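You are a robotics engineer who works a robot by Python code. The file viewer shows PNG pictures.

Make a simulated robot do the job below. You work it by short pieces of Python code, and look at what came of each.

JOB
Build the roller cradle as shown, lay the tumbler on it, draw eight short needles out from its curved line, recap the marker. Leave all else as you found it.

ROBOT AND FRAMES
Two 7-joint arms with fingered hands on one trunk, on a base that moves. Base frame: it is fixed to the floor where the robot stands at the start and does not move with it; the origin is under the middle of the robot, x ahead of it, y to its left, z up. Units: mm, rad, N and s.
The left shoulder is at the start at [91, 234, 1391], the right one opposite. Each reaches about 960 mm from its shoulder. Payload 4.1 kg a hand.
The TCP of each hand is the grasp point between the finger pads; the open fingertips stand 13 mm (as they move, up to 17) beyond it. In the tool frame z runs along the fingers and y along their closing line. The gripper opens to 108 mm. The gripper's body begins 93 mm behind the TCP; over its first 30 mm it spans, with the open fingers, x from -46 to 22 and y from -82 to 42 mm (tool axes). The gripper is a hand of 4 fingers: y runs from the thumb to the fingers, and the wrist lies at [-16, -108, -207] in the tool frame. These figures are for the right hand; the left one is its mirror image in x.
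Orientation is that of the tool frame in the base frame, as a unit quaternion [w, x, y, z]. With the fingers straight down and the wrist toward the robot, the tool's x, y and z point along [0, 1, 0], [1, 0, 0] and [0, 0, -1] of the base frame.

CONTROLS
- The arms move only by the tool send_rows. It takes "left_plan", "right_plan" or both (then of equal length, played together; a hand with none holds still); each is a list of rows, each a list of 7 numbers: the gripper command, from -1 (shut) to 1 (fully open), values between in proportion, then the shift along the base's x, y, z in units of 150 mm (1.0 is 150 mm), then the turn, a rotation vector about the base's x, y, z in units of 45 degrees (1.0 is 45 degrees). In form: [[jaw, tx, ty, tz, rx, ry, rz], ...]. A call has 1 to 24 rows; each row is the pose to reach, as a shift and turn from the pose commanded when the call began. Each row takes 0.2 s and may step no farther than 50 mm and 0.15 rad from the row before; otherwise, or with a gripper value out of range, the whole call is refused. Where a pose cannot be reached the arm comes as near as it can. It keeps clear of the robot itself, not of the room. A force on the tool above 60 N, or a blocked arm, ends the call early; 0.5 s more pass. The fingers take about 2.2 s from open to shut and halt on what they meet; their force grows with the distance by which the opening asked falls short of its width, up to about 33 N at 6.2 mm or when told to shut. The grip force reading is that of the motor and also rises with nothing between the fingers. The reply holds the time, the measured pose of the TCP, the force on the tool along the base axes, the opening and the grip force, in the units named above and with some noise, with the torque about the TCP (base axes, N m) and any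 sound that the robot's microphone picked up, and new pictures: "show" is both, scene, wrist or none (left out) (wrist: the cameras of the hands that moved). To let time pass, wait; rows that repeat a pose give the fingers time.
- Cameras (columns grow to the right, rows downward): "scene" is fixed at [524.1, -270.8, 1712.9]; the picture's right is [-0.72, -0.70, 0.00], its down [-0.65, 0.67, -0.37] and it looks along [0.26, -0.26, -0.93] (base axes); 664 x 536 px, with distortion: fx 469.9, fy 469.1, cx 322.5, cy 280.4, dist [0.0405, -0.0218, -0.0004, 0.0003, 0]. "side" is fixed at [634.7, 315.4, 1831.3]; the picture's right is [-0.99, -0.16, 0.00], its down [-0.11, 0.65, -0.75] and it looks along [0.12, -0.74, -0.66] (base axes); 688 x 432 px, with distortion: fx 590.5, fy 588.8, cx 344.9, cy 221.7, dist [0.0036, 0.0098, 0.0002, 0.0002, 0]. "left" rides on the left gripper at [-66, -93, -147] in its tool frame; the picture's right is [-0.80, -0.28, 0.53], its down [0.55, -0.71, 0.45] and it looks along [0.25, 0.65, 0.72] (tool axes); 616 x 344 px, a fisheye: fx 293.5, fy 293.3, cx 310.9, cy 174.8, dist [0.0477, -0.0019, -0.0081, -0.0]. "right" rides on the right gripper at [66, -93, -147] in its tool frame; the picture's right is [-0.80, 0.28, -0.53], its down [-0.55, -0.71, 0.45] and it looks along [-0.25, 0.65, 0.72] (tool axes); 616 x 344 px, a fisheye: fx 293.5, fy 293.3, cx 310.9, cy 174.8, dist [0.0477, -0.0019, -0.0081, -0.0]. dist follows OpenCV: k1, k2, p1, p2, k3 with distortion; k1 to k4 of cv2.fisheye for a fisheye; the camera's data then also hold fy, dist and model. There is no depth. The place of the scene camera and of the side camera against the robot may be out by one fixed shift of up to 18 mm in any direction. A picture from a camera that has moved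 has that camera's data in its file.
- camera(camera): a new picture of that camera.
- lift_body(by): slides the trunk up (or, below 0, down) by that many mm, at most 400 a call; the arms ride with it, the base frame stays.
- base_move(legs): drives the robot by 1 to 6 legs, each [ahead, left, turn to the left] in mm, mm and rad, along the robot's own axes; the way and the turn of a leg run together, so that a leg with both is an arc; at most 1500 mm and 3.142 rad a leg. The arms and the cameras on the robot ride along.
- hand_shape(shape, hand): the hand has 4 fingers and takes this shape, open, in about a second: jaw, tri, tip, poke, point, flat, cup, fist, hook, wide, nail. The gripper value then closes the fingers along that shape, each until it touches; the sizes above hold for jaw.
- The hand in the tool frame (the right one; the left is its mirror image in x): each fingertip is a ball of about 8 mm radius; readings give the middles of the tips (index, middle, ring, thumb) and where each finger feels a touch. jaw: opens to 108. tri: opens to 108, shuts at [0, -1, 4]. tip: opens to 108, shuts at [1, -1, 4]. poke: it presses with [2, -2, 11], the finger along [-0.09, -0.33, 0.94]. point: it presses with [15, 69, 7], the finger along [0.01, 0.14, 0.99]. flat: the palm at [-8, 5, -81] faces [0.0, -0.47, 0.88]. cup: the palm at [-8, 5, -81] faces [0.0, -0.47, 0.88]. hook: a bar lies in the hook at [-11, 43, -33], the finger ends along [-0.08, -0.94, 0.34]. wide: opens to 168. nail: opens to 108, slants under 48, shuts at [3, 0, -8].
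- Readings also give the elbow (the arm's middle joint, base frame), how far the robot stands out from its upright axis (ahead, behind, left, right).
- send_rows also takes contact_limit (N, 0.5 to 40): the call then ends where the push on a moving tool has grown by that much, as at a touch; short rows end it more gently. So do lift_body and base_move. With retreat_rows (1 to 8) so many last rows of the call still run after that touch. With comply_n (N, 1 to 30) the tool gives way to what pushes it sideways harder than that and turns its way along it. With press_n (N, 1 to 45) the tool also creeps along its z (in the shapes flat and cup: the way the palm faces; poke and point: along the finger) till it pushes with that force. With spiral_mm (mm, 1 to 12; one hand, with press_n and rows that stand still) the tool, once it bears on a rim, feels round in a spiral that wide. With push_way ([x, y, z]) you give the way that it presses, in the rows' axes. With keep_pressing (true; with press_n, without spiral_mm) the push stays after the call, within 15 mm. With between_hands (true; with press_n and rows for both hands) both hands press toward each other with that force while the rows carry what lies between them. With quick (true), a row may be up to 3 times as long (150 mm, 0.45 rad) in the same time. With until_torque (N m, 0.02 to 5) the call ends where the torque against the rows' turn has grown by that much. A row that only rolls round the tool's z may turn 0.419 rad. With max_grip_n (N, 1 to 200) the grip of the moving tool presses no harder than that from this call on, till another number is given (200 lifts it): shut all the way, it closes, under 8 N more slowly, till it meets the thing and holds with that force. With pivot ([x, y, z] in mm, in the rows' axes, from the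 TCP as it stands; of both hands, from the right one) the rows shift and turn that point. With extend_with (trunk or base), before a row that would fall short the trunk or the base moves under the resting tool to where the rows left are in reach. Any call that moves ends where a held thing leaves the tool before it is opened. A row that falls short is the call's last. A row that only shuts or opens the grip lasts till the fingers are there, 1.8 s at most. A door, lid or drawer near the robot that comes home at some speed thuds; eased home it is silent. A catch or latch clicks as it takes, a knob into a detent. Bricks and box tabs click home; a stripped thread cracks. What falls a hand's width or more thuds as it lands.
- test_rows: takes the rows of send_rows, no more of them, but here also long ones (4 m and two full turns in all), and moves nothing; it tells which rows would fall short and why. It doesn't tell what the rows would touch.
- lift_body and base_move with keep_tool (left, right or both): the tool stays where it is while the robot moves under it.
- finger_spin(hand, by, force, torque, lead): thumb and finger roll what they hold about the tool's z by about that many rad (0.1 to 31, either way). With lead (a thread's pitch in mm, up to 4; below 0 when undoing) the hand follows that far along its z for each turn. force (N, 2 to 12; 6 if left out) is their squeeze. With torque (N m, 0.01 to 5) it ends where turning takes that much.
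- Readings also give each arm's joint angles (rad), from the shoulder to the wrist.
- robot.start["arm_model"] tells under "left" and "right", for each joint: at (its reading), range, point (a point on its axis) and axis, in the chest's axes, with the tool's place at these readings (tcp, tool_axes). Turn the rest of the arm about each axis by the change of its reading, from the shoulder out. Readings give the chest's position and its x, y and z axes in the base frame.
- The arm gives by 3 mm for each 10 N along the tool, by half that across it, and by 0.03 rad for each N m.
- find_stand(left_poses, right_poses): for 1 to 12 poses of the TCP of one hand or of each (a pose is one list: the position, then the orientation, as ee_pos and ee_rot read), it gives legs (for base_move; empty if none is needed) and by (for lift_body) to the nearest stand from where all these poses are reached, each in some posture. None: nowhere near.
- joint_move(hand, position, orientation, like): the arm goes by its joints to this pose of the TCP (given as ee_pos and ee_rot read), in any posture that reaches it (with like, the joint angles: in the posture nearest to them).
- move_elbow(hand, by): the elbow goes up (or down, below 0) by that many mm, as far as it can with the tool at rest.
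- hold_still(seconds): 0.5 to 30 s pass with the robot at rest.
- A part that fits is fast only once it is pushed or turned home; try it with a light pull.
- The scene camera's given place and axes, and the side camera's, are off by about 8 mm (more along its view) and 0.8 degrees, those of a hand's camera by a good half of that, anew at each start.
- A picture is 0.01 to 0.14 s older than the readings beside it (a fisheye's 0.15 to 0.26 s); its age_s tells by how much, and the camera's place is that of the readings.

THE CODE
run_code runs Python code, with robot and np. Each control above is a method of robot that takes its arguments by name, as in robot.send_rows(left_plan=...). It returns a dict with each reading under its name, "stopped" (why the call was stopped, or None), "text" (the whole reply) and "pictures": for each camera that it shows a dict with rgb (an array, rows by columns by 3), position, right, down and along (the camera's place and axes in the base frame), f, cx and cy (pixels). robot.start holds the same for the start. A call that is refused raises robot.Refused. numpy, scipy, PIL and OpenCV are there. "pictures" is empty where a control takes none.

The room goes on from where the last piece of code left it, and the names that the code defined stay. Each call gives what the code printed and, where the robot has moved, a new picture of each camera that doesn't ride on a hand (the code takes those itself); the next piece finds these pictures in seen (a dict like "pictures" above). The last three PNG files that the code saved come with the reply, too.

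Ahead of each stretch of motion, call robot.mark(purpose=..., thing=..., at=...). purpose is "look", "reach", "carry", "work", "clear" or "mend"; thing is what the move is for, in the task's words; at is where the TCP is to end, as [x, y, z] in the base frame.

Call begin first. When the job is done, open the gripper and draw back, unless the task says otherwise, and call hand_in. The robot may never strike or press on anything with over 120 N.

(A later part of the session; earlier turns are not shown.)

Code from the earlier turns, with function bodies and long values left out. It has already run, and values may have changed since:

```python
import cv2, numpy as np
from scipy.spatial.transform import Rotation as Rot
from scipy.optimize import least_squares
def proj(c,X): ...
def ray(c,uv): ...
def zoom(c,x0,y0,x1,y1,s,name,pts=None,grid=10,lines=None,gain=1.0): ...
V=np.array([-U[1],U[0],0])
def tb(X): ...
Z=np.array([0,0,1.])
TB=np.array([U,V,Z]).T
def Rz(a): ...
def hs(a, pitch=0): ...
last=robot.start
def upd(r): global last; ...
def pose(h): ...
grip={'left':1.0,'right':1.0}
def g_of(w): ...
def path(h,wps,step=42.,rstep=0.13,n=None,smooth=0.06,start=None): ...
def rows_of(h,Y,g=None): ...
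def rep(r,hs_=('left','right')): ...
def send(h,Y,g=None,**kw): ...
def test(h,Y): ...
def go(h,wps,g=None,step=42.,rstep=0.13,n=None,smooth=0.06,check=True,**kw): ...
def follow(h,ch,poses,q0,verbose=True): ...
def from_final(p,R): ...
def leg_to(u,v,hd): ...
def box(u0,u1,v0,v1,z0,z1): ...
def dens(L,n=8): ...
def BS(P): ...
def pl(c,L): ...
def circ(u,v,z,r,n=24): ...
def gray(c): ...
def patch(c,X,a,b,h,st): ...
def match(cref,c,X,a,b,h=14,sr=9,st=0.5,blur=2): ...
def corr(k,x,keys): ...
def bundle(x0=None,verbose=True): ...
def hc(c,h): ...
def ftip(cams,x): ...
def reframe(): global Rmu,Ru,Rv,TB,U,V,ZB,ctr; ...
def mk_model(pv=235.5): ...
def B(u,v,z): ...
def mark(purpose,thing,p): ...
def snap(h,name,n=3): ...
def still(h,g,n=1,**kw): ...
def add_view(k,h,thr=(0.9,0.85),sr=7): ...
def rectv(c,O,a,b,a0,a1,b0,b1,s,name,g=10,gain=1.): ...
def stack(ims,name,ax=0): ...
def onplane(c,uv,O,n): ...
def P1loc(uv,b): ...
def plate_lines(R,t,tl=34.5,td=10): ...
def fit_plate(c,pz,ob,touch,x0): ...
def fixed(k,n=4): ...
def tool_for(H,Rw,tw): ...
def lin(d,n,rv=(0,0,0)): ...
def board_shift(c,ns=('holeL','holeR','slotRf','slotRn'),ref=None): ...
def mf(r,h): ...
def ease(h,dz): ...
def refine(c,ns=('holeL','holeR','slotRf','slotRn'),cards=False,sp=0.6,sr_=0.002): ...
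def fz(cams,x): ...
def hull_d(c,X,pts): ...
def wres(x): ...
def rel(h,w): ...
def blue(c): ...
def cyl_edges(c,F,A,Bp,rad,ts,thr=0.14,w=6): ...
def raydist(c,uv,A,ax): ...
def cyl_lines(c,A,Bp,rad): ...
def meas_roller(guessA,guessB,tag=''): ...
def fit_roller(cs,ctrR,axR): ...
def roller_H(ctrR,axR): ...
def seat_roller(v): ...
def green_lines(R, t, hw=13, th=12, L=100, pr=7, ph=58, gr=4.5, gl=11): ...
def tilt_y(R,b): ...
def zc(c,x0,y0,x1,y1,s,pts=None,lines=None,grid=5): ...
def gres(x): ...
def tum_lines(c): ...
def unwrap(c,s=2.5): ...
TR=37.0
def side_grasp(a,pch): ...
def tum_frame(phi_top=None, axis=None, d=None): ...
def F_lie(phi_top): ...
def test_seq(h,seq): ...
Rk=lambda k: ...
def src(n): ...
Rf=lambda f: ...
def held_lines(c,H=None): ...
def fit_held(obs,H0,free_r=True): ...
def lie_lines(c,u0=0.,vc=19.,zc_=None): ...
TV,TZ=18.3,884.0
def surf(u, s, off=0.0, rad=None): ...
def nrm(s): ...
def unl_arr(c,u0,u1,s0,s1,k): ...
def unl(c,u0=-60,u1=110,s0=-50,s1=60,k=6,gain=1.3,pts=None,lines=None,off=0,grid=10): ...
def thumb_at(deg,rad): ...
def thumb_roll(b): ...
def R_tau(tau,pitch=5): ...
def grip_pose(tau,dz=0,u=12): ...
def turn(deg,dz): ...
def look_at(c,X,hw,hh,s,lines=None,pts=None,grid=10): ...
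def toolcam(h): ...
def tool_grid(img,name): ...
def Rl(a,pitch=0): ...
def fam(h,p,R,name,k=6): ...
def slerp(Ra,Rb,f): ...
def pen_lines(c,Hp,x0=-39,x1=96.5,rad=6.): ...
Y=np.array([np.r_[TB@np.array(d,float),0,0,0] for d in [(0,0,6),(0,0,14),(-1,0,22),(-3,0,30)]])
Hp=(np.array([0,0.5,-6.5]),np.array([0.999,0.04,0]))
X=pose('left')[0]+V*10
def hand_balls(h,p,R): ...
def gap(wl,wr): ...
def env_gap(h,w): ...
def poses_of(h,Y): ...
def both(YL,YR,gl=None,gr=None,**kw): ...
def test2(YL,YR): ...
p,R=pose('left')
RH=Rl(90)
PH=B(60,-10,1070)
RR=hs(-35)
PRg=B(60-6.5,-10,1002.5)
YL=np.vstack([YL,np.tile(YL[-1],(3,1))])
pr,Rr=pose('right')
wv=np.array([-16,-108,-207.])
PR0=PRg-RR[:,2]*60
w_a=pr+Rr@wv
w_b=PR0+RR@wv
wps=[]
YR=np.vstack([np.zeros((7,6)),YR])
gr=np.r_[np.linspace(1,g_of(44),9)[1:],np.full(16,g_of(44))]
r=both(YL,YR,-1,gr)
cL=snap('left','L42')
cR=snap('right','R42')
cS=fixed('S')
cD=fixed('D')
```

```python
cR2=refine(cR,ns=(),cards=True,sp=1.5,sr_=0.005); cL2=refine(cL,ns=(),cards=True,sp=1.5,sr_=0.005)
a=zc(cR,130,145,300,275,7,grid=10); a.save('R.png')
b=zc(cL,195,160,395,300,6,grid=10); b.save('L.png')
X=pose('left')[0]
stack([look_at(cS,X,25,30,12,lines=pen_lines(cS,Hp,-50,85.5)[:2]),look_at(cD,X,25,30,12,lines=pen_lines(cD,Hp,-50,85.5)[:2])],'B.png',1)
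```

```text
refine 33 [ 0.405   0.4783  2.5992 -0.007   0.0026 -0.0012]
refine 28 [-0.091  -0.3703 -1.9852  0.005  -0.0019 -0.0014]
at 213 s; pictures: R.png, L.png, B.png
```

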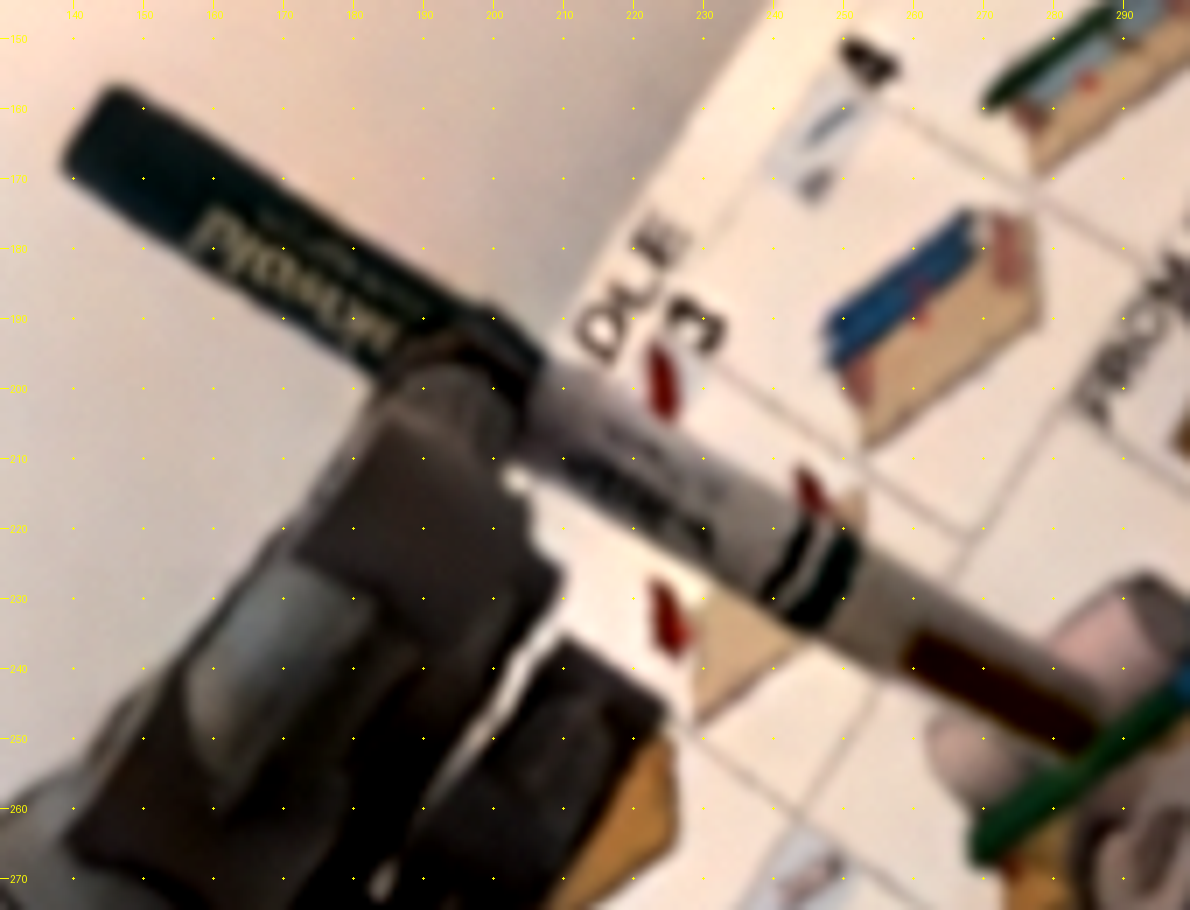

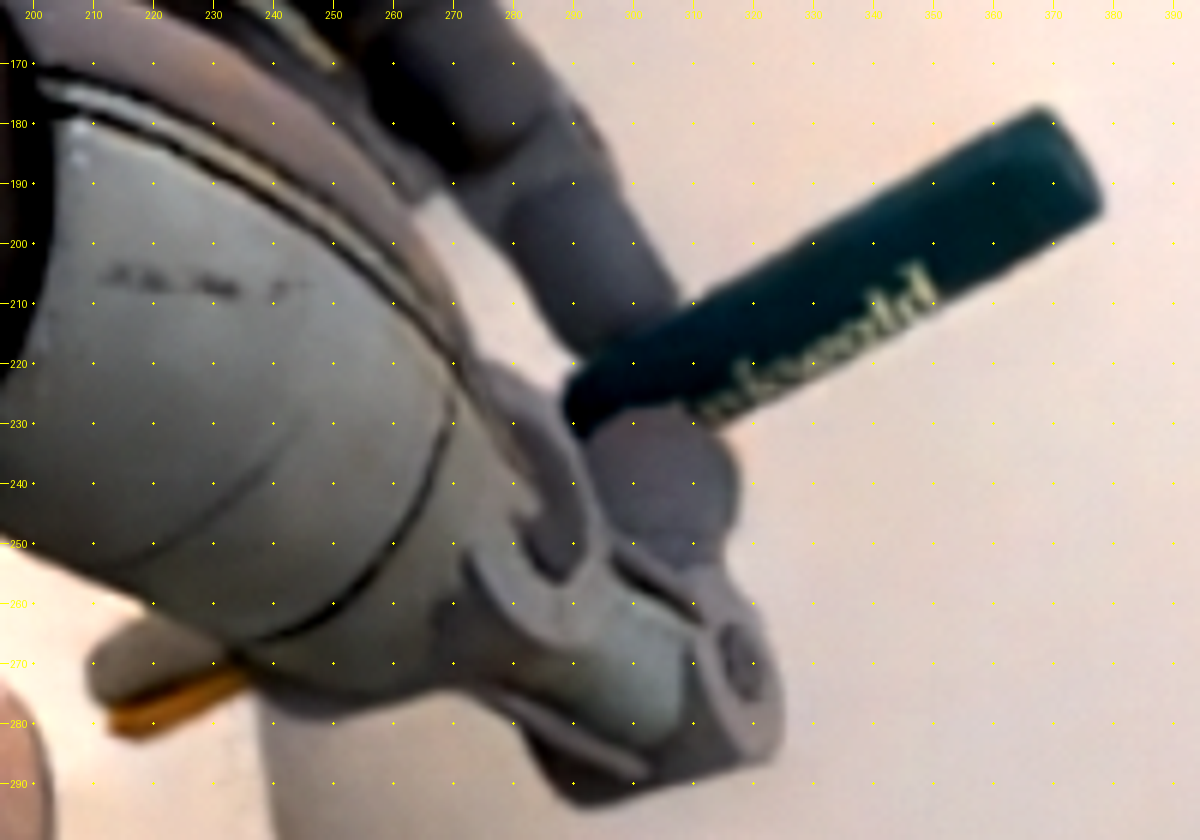

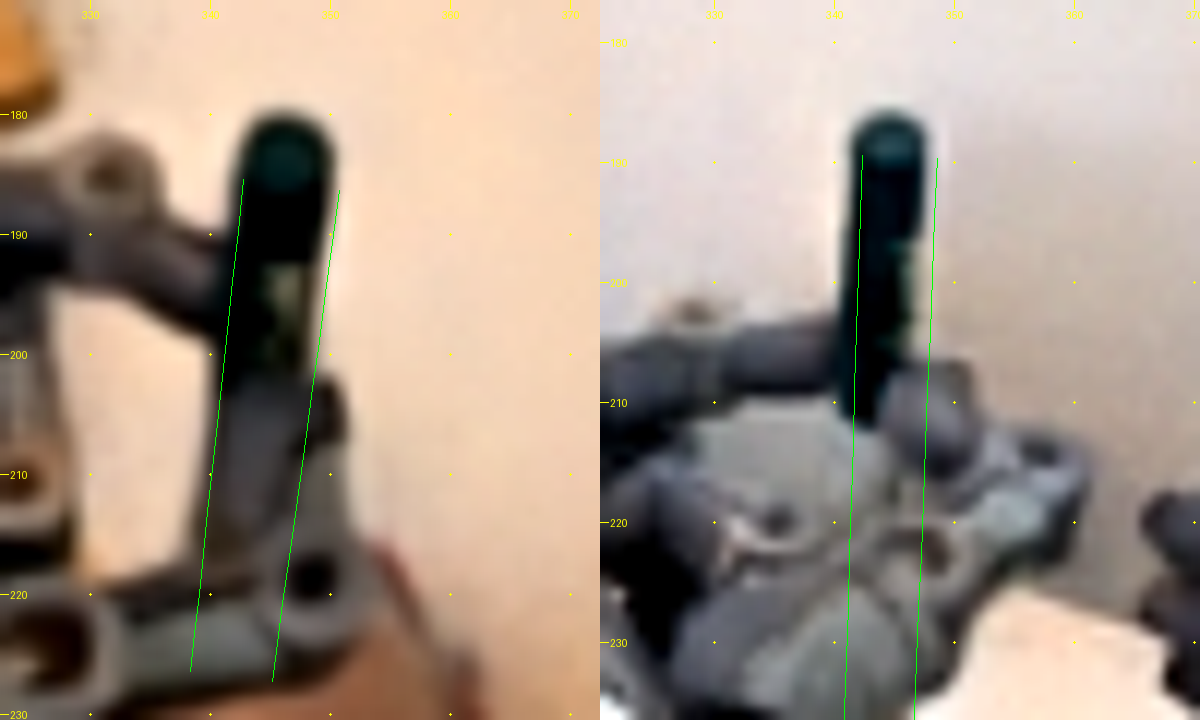

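```python
def fit_pen(obs,lines=(),A0=None,prior=None):
    # obs: (cam,uv,dist from rear end,sigma px); lines: (cam,uv on the axis line,sigma mm)
    def geo(x): d=TB@np.array([x[3],x[4],-1.]); return B(*x[:3]),d/np.linalg.norm(d)
    def res(x):
        A,d=geo(x); o=[(proj(c,[A+d*s])[0]-uv)/sg for c,uv,s,sg in obs]
        for c,uv,sg in lines:
            e=ray(c,uv); n=np.cross(e,d); o.append([(c['position']-A)@n/np.linalg.norm(n)/sg])
        if prior is not None: o.append(prior(A,d))
        return np.concatenate(o)
    s=least_squares(res,np.r_[A0,0,0]); print('fit',s.x.round(3),'res',s.fun.round(1)); return geo(s.x)
for cl,cr in ((cL,cR),(cL2,cR2)):
    A,d=fit_pen([(cr,(142,162.3),0,.7),(cl,(372.5,186.5),0,.7),(cS,(346.2,183.7),0,.7),(cD,(344.5,188.5),0,.7),(cl,(213.5,274),135.5,1.),(cr,(247.5,228),98.5,.7),(cr,(283,250),135.5,1.5)],[(cl,(330,209.8),.5),(cr,(175,182),.5)],(53,-9,1122))
    for s in (0,50,98.5,135.5): print(s,tb(A+d*s).round(1),end=' ')
    print()
```

```text
fit [  55.464  -10.257 1124.195    0.007    0.06 ] res [ 4.4  2.8  4.5 -3.5  2.9  0.6  2.2 -1.2  1.1 -1.6  2.7  2.1  1.9  0.1  0.4 -2.5]
0 [  55.5  -10.3 1124.2] 50 [  55.8   -7.2 1074.3] 98.5 [  56.2   -4.3 1025.9] 135.5 [ 56.5  -2.1 988.9] 
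fit [  55.129   -9.102 1123.199    0.004    0.054] res [ 1.8  0.3  1.  -1.7  2.1  0.4  1.3 -0.8  0.7 -0.7  0.7  0.8  1.1 -0.3  0.4 -2. ]
0 [  55.1   -9.1 1123.2] 50 [  55.3   -6.4 1073.3] 98.5 [  55.5   -3.8 1024.8] 135.5 [ 55.6  -1.8 987.9]
at 213 s; pictures: none, as the robot has not moved
```

```python
def align_x(R,dx):
    x=R[:,0]; ax=np.cross(x,dx); s=np.linalg.norm(ax); return Rot.from_rotvec(ax/s*np.arcsin(min(1,s))).as_matrix()@R
RRg=align_x(RR,-d); Cc=A+d*117.5; PRg=Cc-RRg[:,2]*2.0; print(tb(PRg))
mark('reach','marker cap',PRg)
r=go('right',[(PRg-RRg[:,2]*28,RRg),(PRg,RRg)],step=16)
cL=snap('left','L43'); cR=snap('right','R43')
def tips_w(h):
    p,R=pose(h); return np.array([p+R@np.array(t) for t in last[h+'_fingertips']])
def ball_lines(c,Xs,rs):
    out=[]
    for X,rr in zip(Xs,rs):
        e=X-c['position']; e/=np.linalg.norm(e); a=np.cross(e,Z); a/=np.linalg.norm(a); b=np.cross(e,a)
        out.append(proj(c,[X+rr*(a*np.cos(t)+b*np.sin(t)) for t in np.linspace(0,6.29,30)]))
    return out
LN=lambda c: ball_lines(c,tips_w('right'),[8,8,8,9.5])+cyl_lines(c,A,A+d*135.5,6)[:2]
zc(cR,160,130,380,300,6,lines=LN(cR),grid=10).save('R.png')
zc(cL,160,200,330,344,7,lines=LN(cL),grid=10).save('L.png')
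```

```text
[  56.72615816   -4.37173997 1005.788384  ]
test: every row is in reach
t 214.3 stopped: None
  right tcp [  55.7   -4.8 1008.4] y [0.82  0.571 0.041] z [-0.572  0.819  0.042] F [ 0.2 -0.2 -0.5] M [-0.02 -0.02 -0.01] w 42.9 gf 0.0 el [ -31. -555.  935.] q [-0.32, -0.02, -0.37, 2.19, 0.44, -0.31, 1.04]
   ['left_touch: [[-2.7, 6.8, -6.8], -, -, [-2.0, -4.7, -6.9]]', "right joints allow a turn about the tool's z of: [0.175, -5.411]"]
at 214 s; pictures: scene, side, R.png, L.png
```

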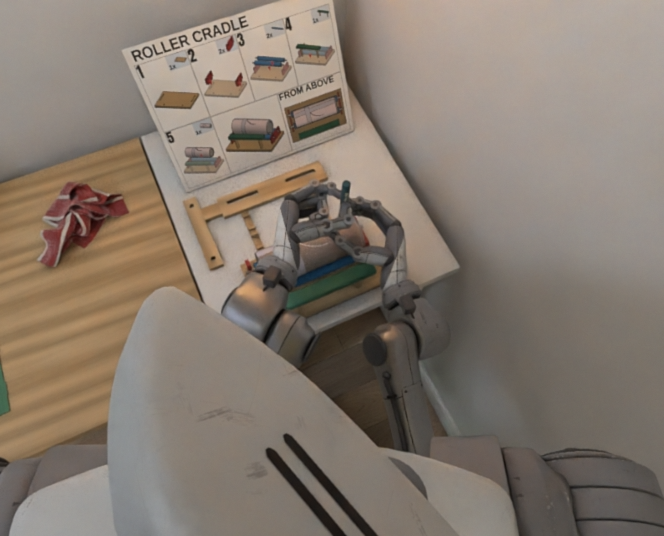

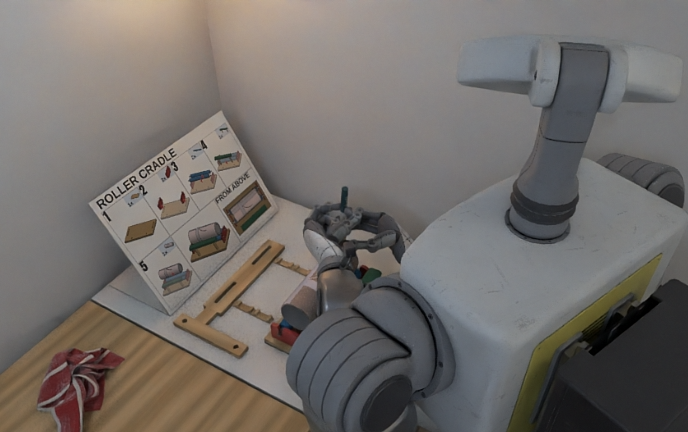

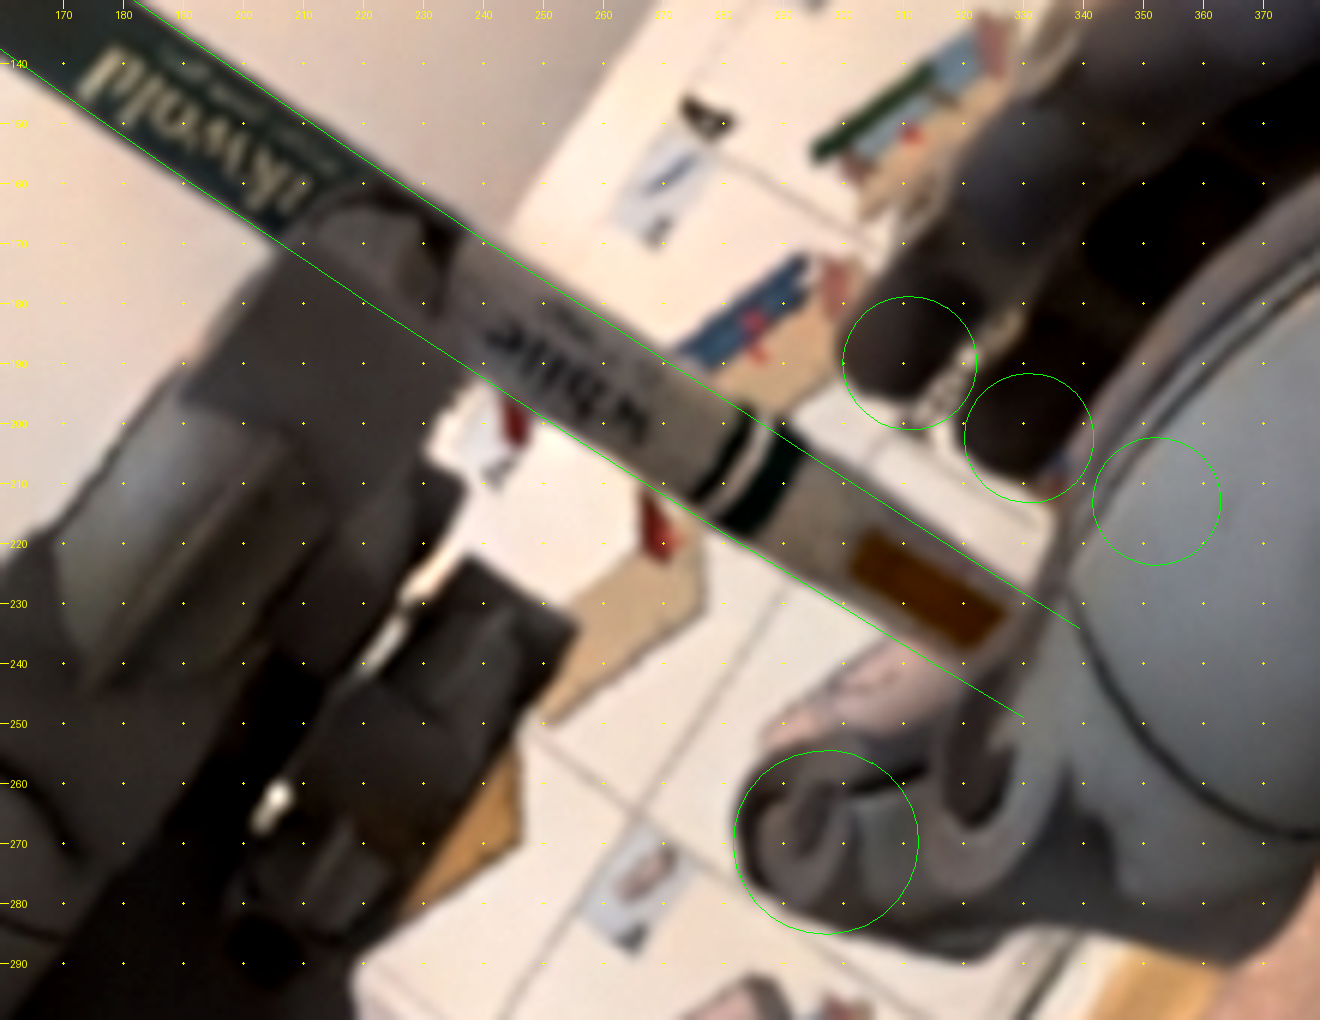

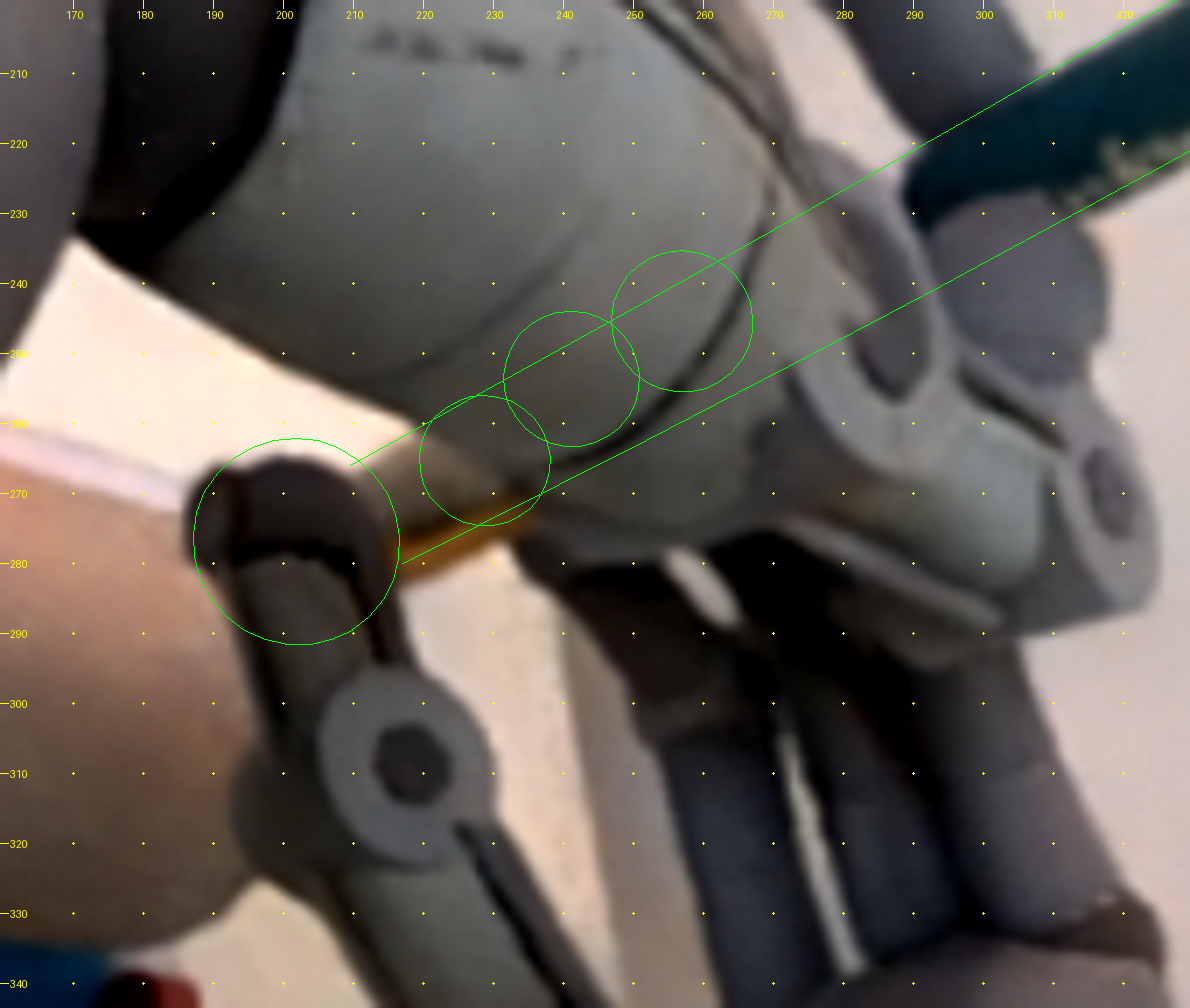

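```python
dd=d*3.5
Y=np.array([np.r_[dd*f,0,0,0] for f in (0.6,1,1,1)])
r=send('right',Y,g=[g_of(36),g_of(28),g_of(20),-1],max_grip_n=24); rep(r,('left',)); print(r.get('heard'), r['right_fingertips'])
cL=snap('left','L44'); cR=snap('right','R44')
zc(cR,160,130,380,300,6,lines=LN(cR),grid=10).save('R.png')
zc(cL,160,170,390,344,5,lines=LN(cL),grid=10).save('L.png')
```

```text
t 216.6 stopped: None
  right tcp [  56.1   -3.4 1003.5] y [0.82  0.571 0.038] z [-0.572  0.819  0.042] F [ 1.  -0.1  0.2] M [-0.05 -0.03  0.  ] w 8.7 gf 24.5 el [ -31. -554.  938.] q [-0.32, -0.02, -0.37, 2.17, 0.44, -0.3, 1.04]
   ['left_mean force: [-0.11, 0.17, 0.03]', 'left_touch: [[-3.8, 6.6, -6.4], -, -, [-1.9, -5.7, -6.9]]', 'right_mean force: [-0.2, -0.17, -0.13]', 'right_touch: [[8.9, 6.0, 0.5], [-10.2, 5.3, 0.5], -, [2.0, -5.5, 0.0]]', "right joints allow a turn about the tool's z of: [0.175, -5.411]"]
t 216.6 stopped: None
  left tcp [  59.2   -8.9 1071.4] y [ 0.     1.    -0.008] z [ 1.    -0.    -0.001] F [ 1.3 -0.8  1.3] M [-0.04 -0.04 -0.02] w 9.2 gf 4.7 el [-366. -341.  932.] q [-0.15, -0.11, -0.7, 2.08, -0.29, -0.47, 1.66]
   ['left_mean force: [-0.11, 0.17, 0.03]', 'left_touch: [[-3.8, 6.6, -6.4], -, -, [-1.9, -5.7, -6.9]]', 'right_mean force: [-0.2, -0.17, -0.13]', 'right_touch: [[8.9, 6.0, 0.5], [-10.2, 5.3, 0.5], -, [2.0, -5.5, 0.0]]', "right joints allow a turn about the tool's z of: [0.175, -5.411]"]
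None [[9.3, 9.3, 4.6], [-10.0, 10.7, 4.5], [-27.1, 6.1, -0.1], [0.9, -10.7, 1.5]]
at 217 s; pictures: scene, side, R.png, L.png
```

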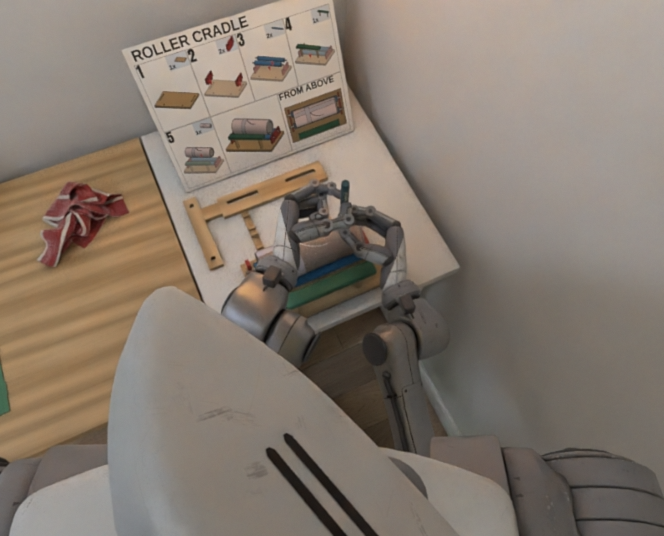

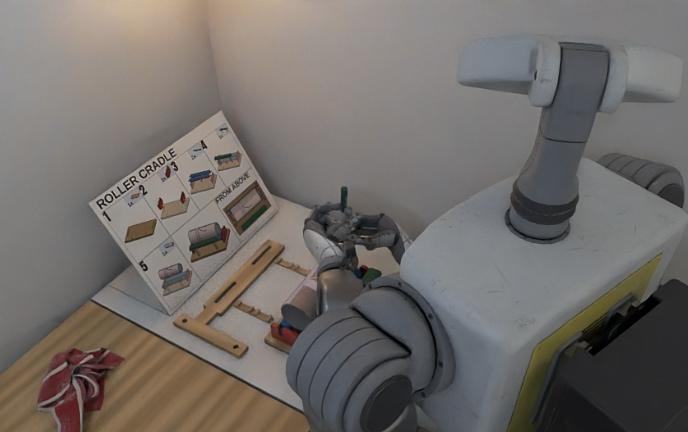

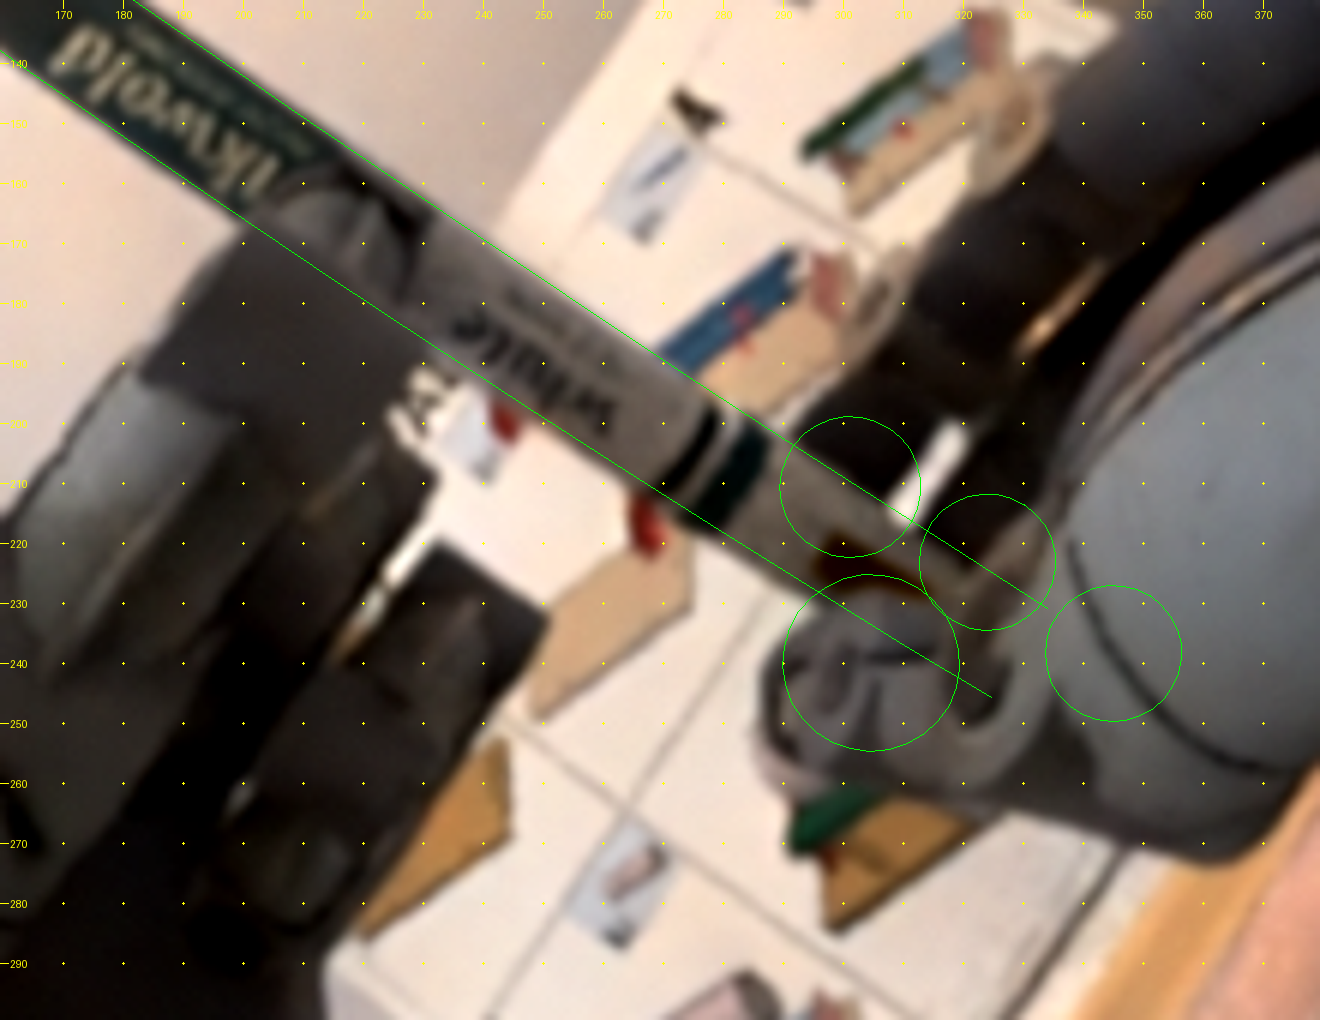

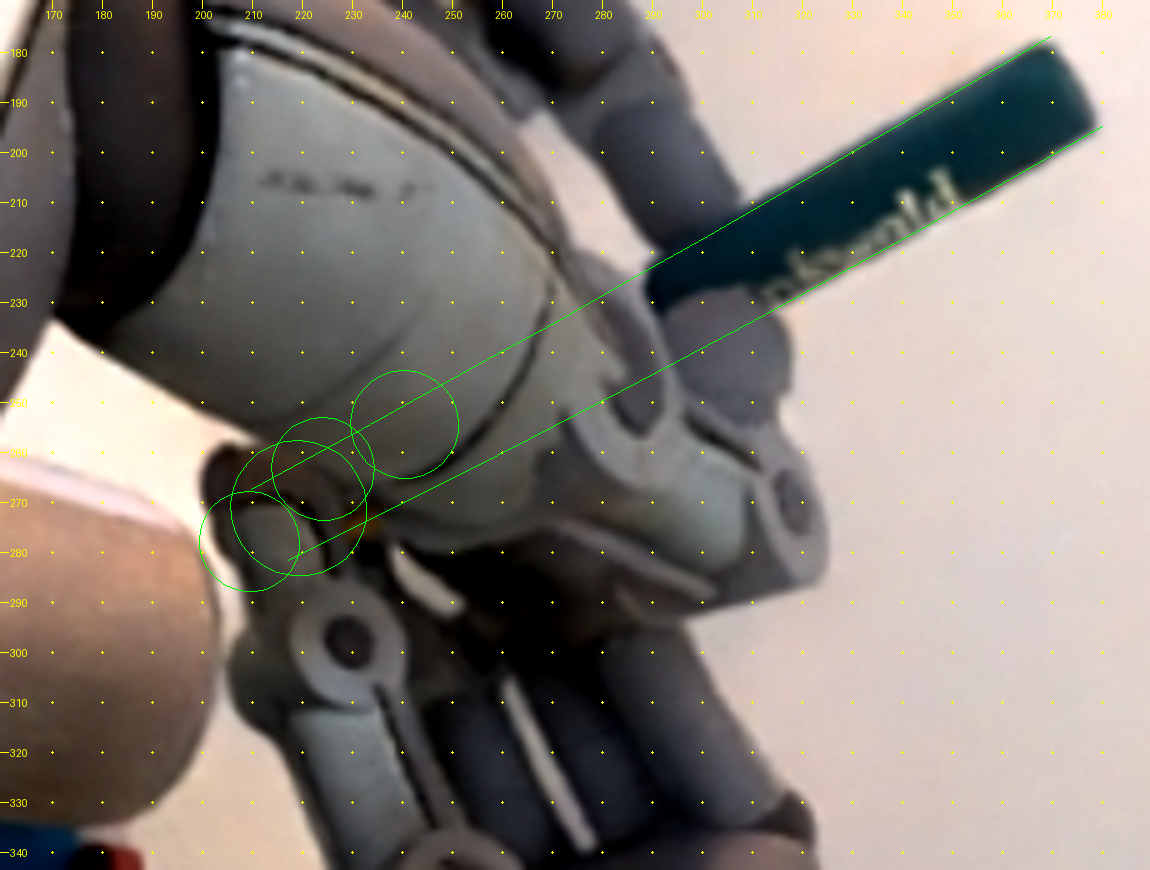

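```python
p,R=pose('left'); RLg=align_x(RH,d)
mark('reach','marker',A+d*44.5)
Y=np.array([np.zeros(6),np.zeros(6)]+[rel('left',(p+TB@np.array(q,float),slerp(R,RLg,f))) for q,f in [((-5,0,1),.15),((-14,1,4),.5),((-23,2,7),.85),((-27,2,8),1)]])
r=send('left',Y,g=[g_of(30),g_of(40),g_of(50),g_of(62),g_of(74),g_of(84)]); print(r.get('heard'), r['left_fingertips'], r.get('right_touch'))
cR=snap('right','R45'); zc(cR,100,90,380,300,4,lines=cyl_lines(cR,A,A+d*135.5,6)[:2],grid=20).save('R.png')
```

```text
t 220.4 stopped: None
  left tcp [  34.1   -8.  1077.7] y [-0.002  0.999  0.054] z [1.    0.001 0.004] F [ 0.4 -0.1 -0.6] M [ 0.    0.   -0.05] w 82.8 gf 0.0 el [-403. -326.  926.] q [-0.15, -0.01, -0.71, 2.13, -0.33, -0.42, 1.73]
   ['right_touch: [[9.8, 10.4, -13.3], -, -, -]', "left joints allow a turn about the tool's z of: [5.411, -0.698]"]
None [[0.1, 49.6, 3.9], [9.0, -4.5, -50.8], [27.1, -7.7, -60.0], [5.9, -49.8, 2.5]] [[9.8, 10.4, -13.3], None, None, None]
at 221 s; pictures: scene, side, R.png
```

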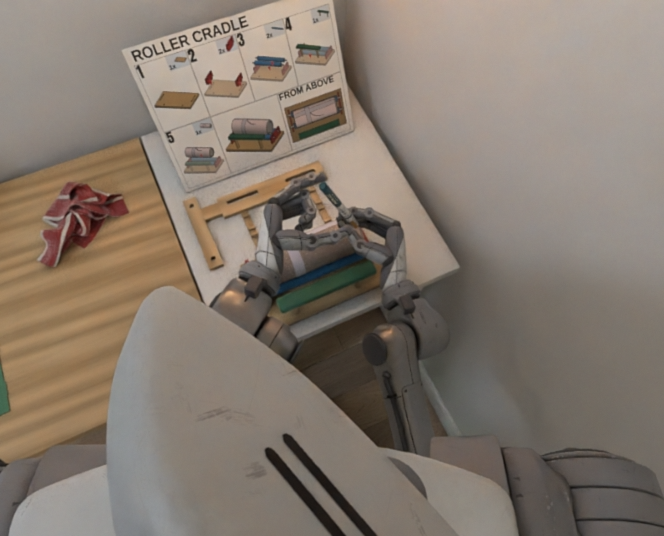

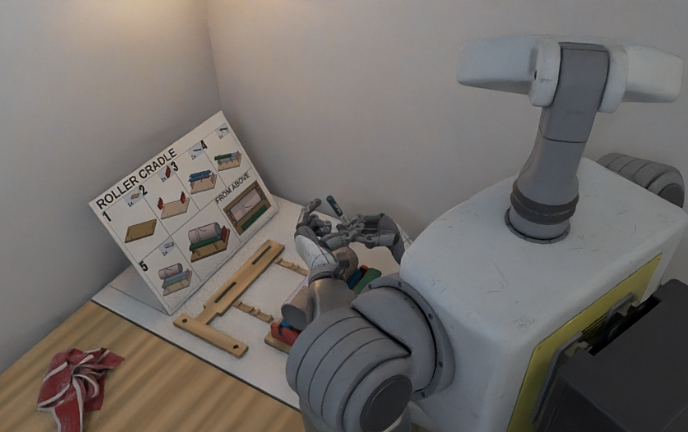

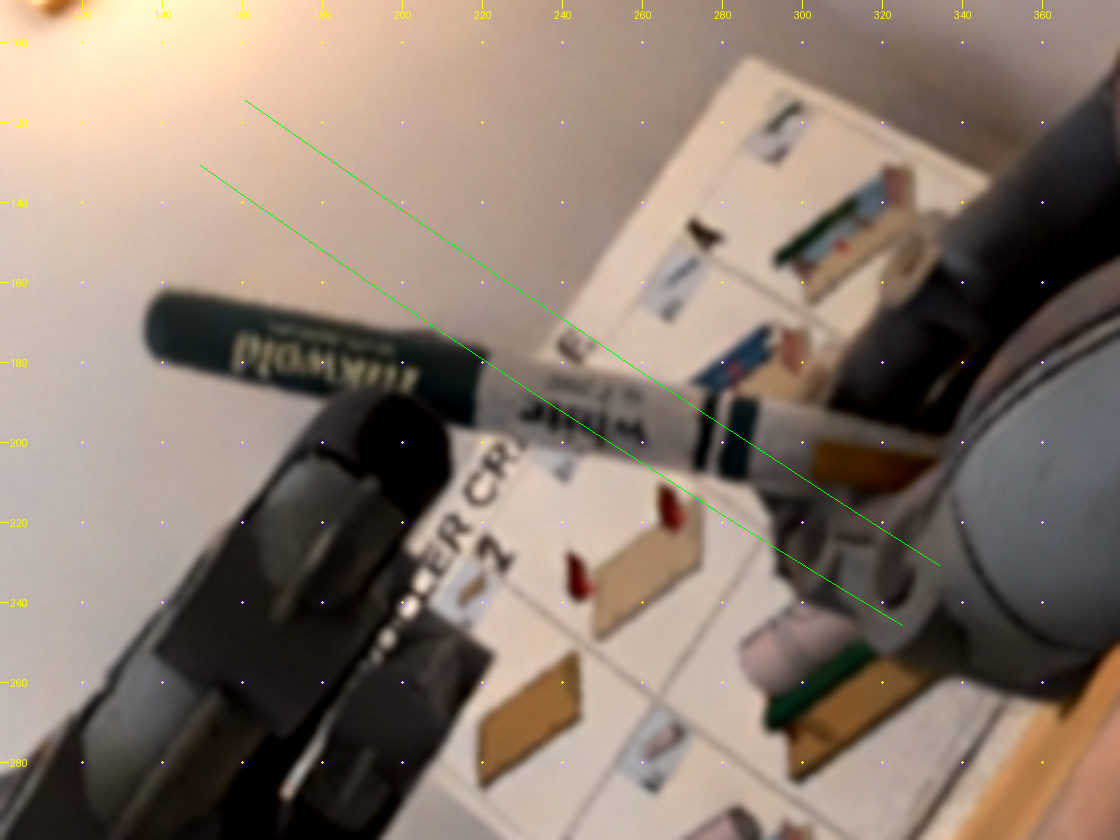

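```python
print(r['text'])
cL=snap('left','L45'); cR=snap('right','R45'); cS=fixed('S'); cD=fixed('D')
zc(cR,125,130,385,300,5,grid=10).save('R.png')
zc(cL,150,130,420,344,5,grid=10).save('L.png')
X=B(50,-5,1040)
stack([look_at(cS,X,45,45,9),look_at(cD,X,45,45,9)],'B.png',1)
```

```text
t: 220.4
left_ee_pos: [789.0, -551.4, 1077.7]
left_ee_rot: [0.418, 0.591, 0.385, -0.572]
left_force: [-0.2, -0.3, -0.6]
left_moment: [0.0, 0.0, -0.05]
left_width: 82.8
left_gripper_force: 0.0
left_shape: nail
left_fingertips: [[0.1, 49.6, 3.9], [9.0, -4.5, -50.8], [27.1, -7.7, -60.0], [5.9, -49.8, 2.5]]
left_joint angles: [-0.152, -0.014, -0.709, 2.128, -0.332, -0.422, 1.726]
left_elbow: [646.9, -29.6, 926.1]
right_ee_pos: [785.4, -573.5, 1003.7]
right_ee_rot: [-0.074, 0.685, 0.099, 0.718]
right_force: [-0.6, 0.2, -0.1]
right_moment: [0.02, 0.01, -0.01]
right_width: 3.3
right_gripper_force: 10.7
right_shape: jaw
right_fingertips: [[9.1, 7.0, 4.5], [-10.0, 3.6, 2.4], [-27.1, 1.8, 0.0], [2.5, -2.2, -0.4]]
right_touch: [[9.8, 10.4, -13.3], -, -, -]
right_joint angles: [-0.323, -0.016, -0.367, 2.175, 0.44, -0.297, 1.038]
right_elbow: [301.7, -296.8, 937.7]
left joints allow a turn about the tool's z of: [5.411, -0.698]
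trunk travel left (down, up): [-816.0, 124.0]
robot x, y, heading: [470.5, -157.6, -0.772]
stands out: [559.0, 289.0, 307.0, 304.0]
chest position: [470.8, -159.5, 1308.4]
chest axes: [[0.7177, -0.6964, -0.0014], [0.6964, 0.7177, 0.0003], [0.0008, -0.0012, 1.0]]
at 221 s; pictures: R.png, L.png, B.png
```

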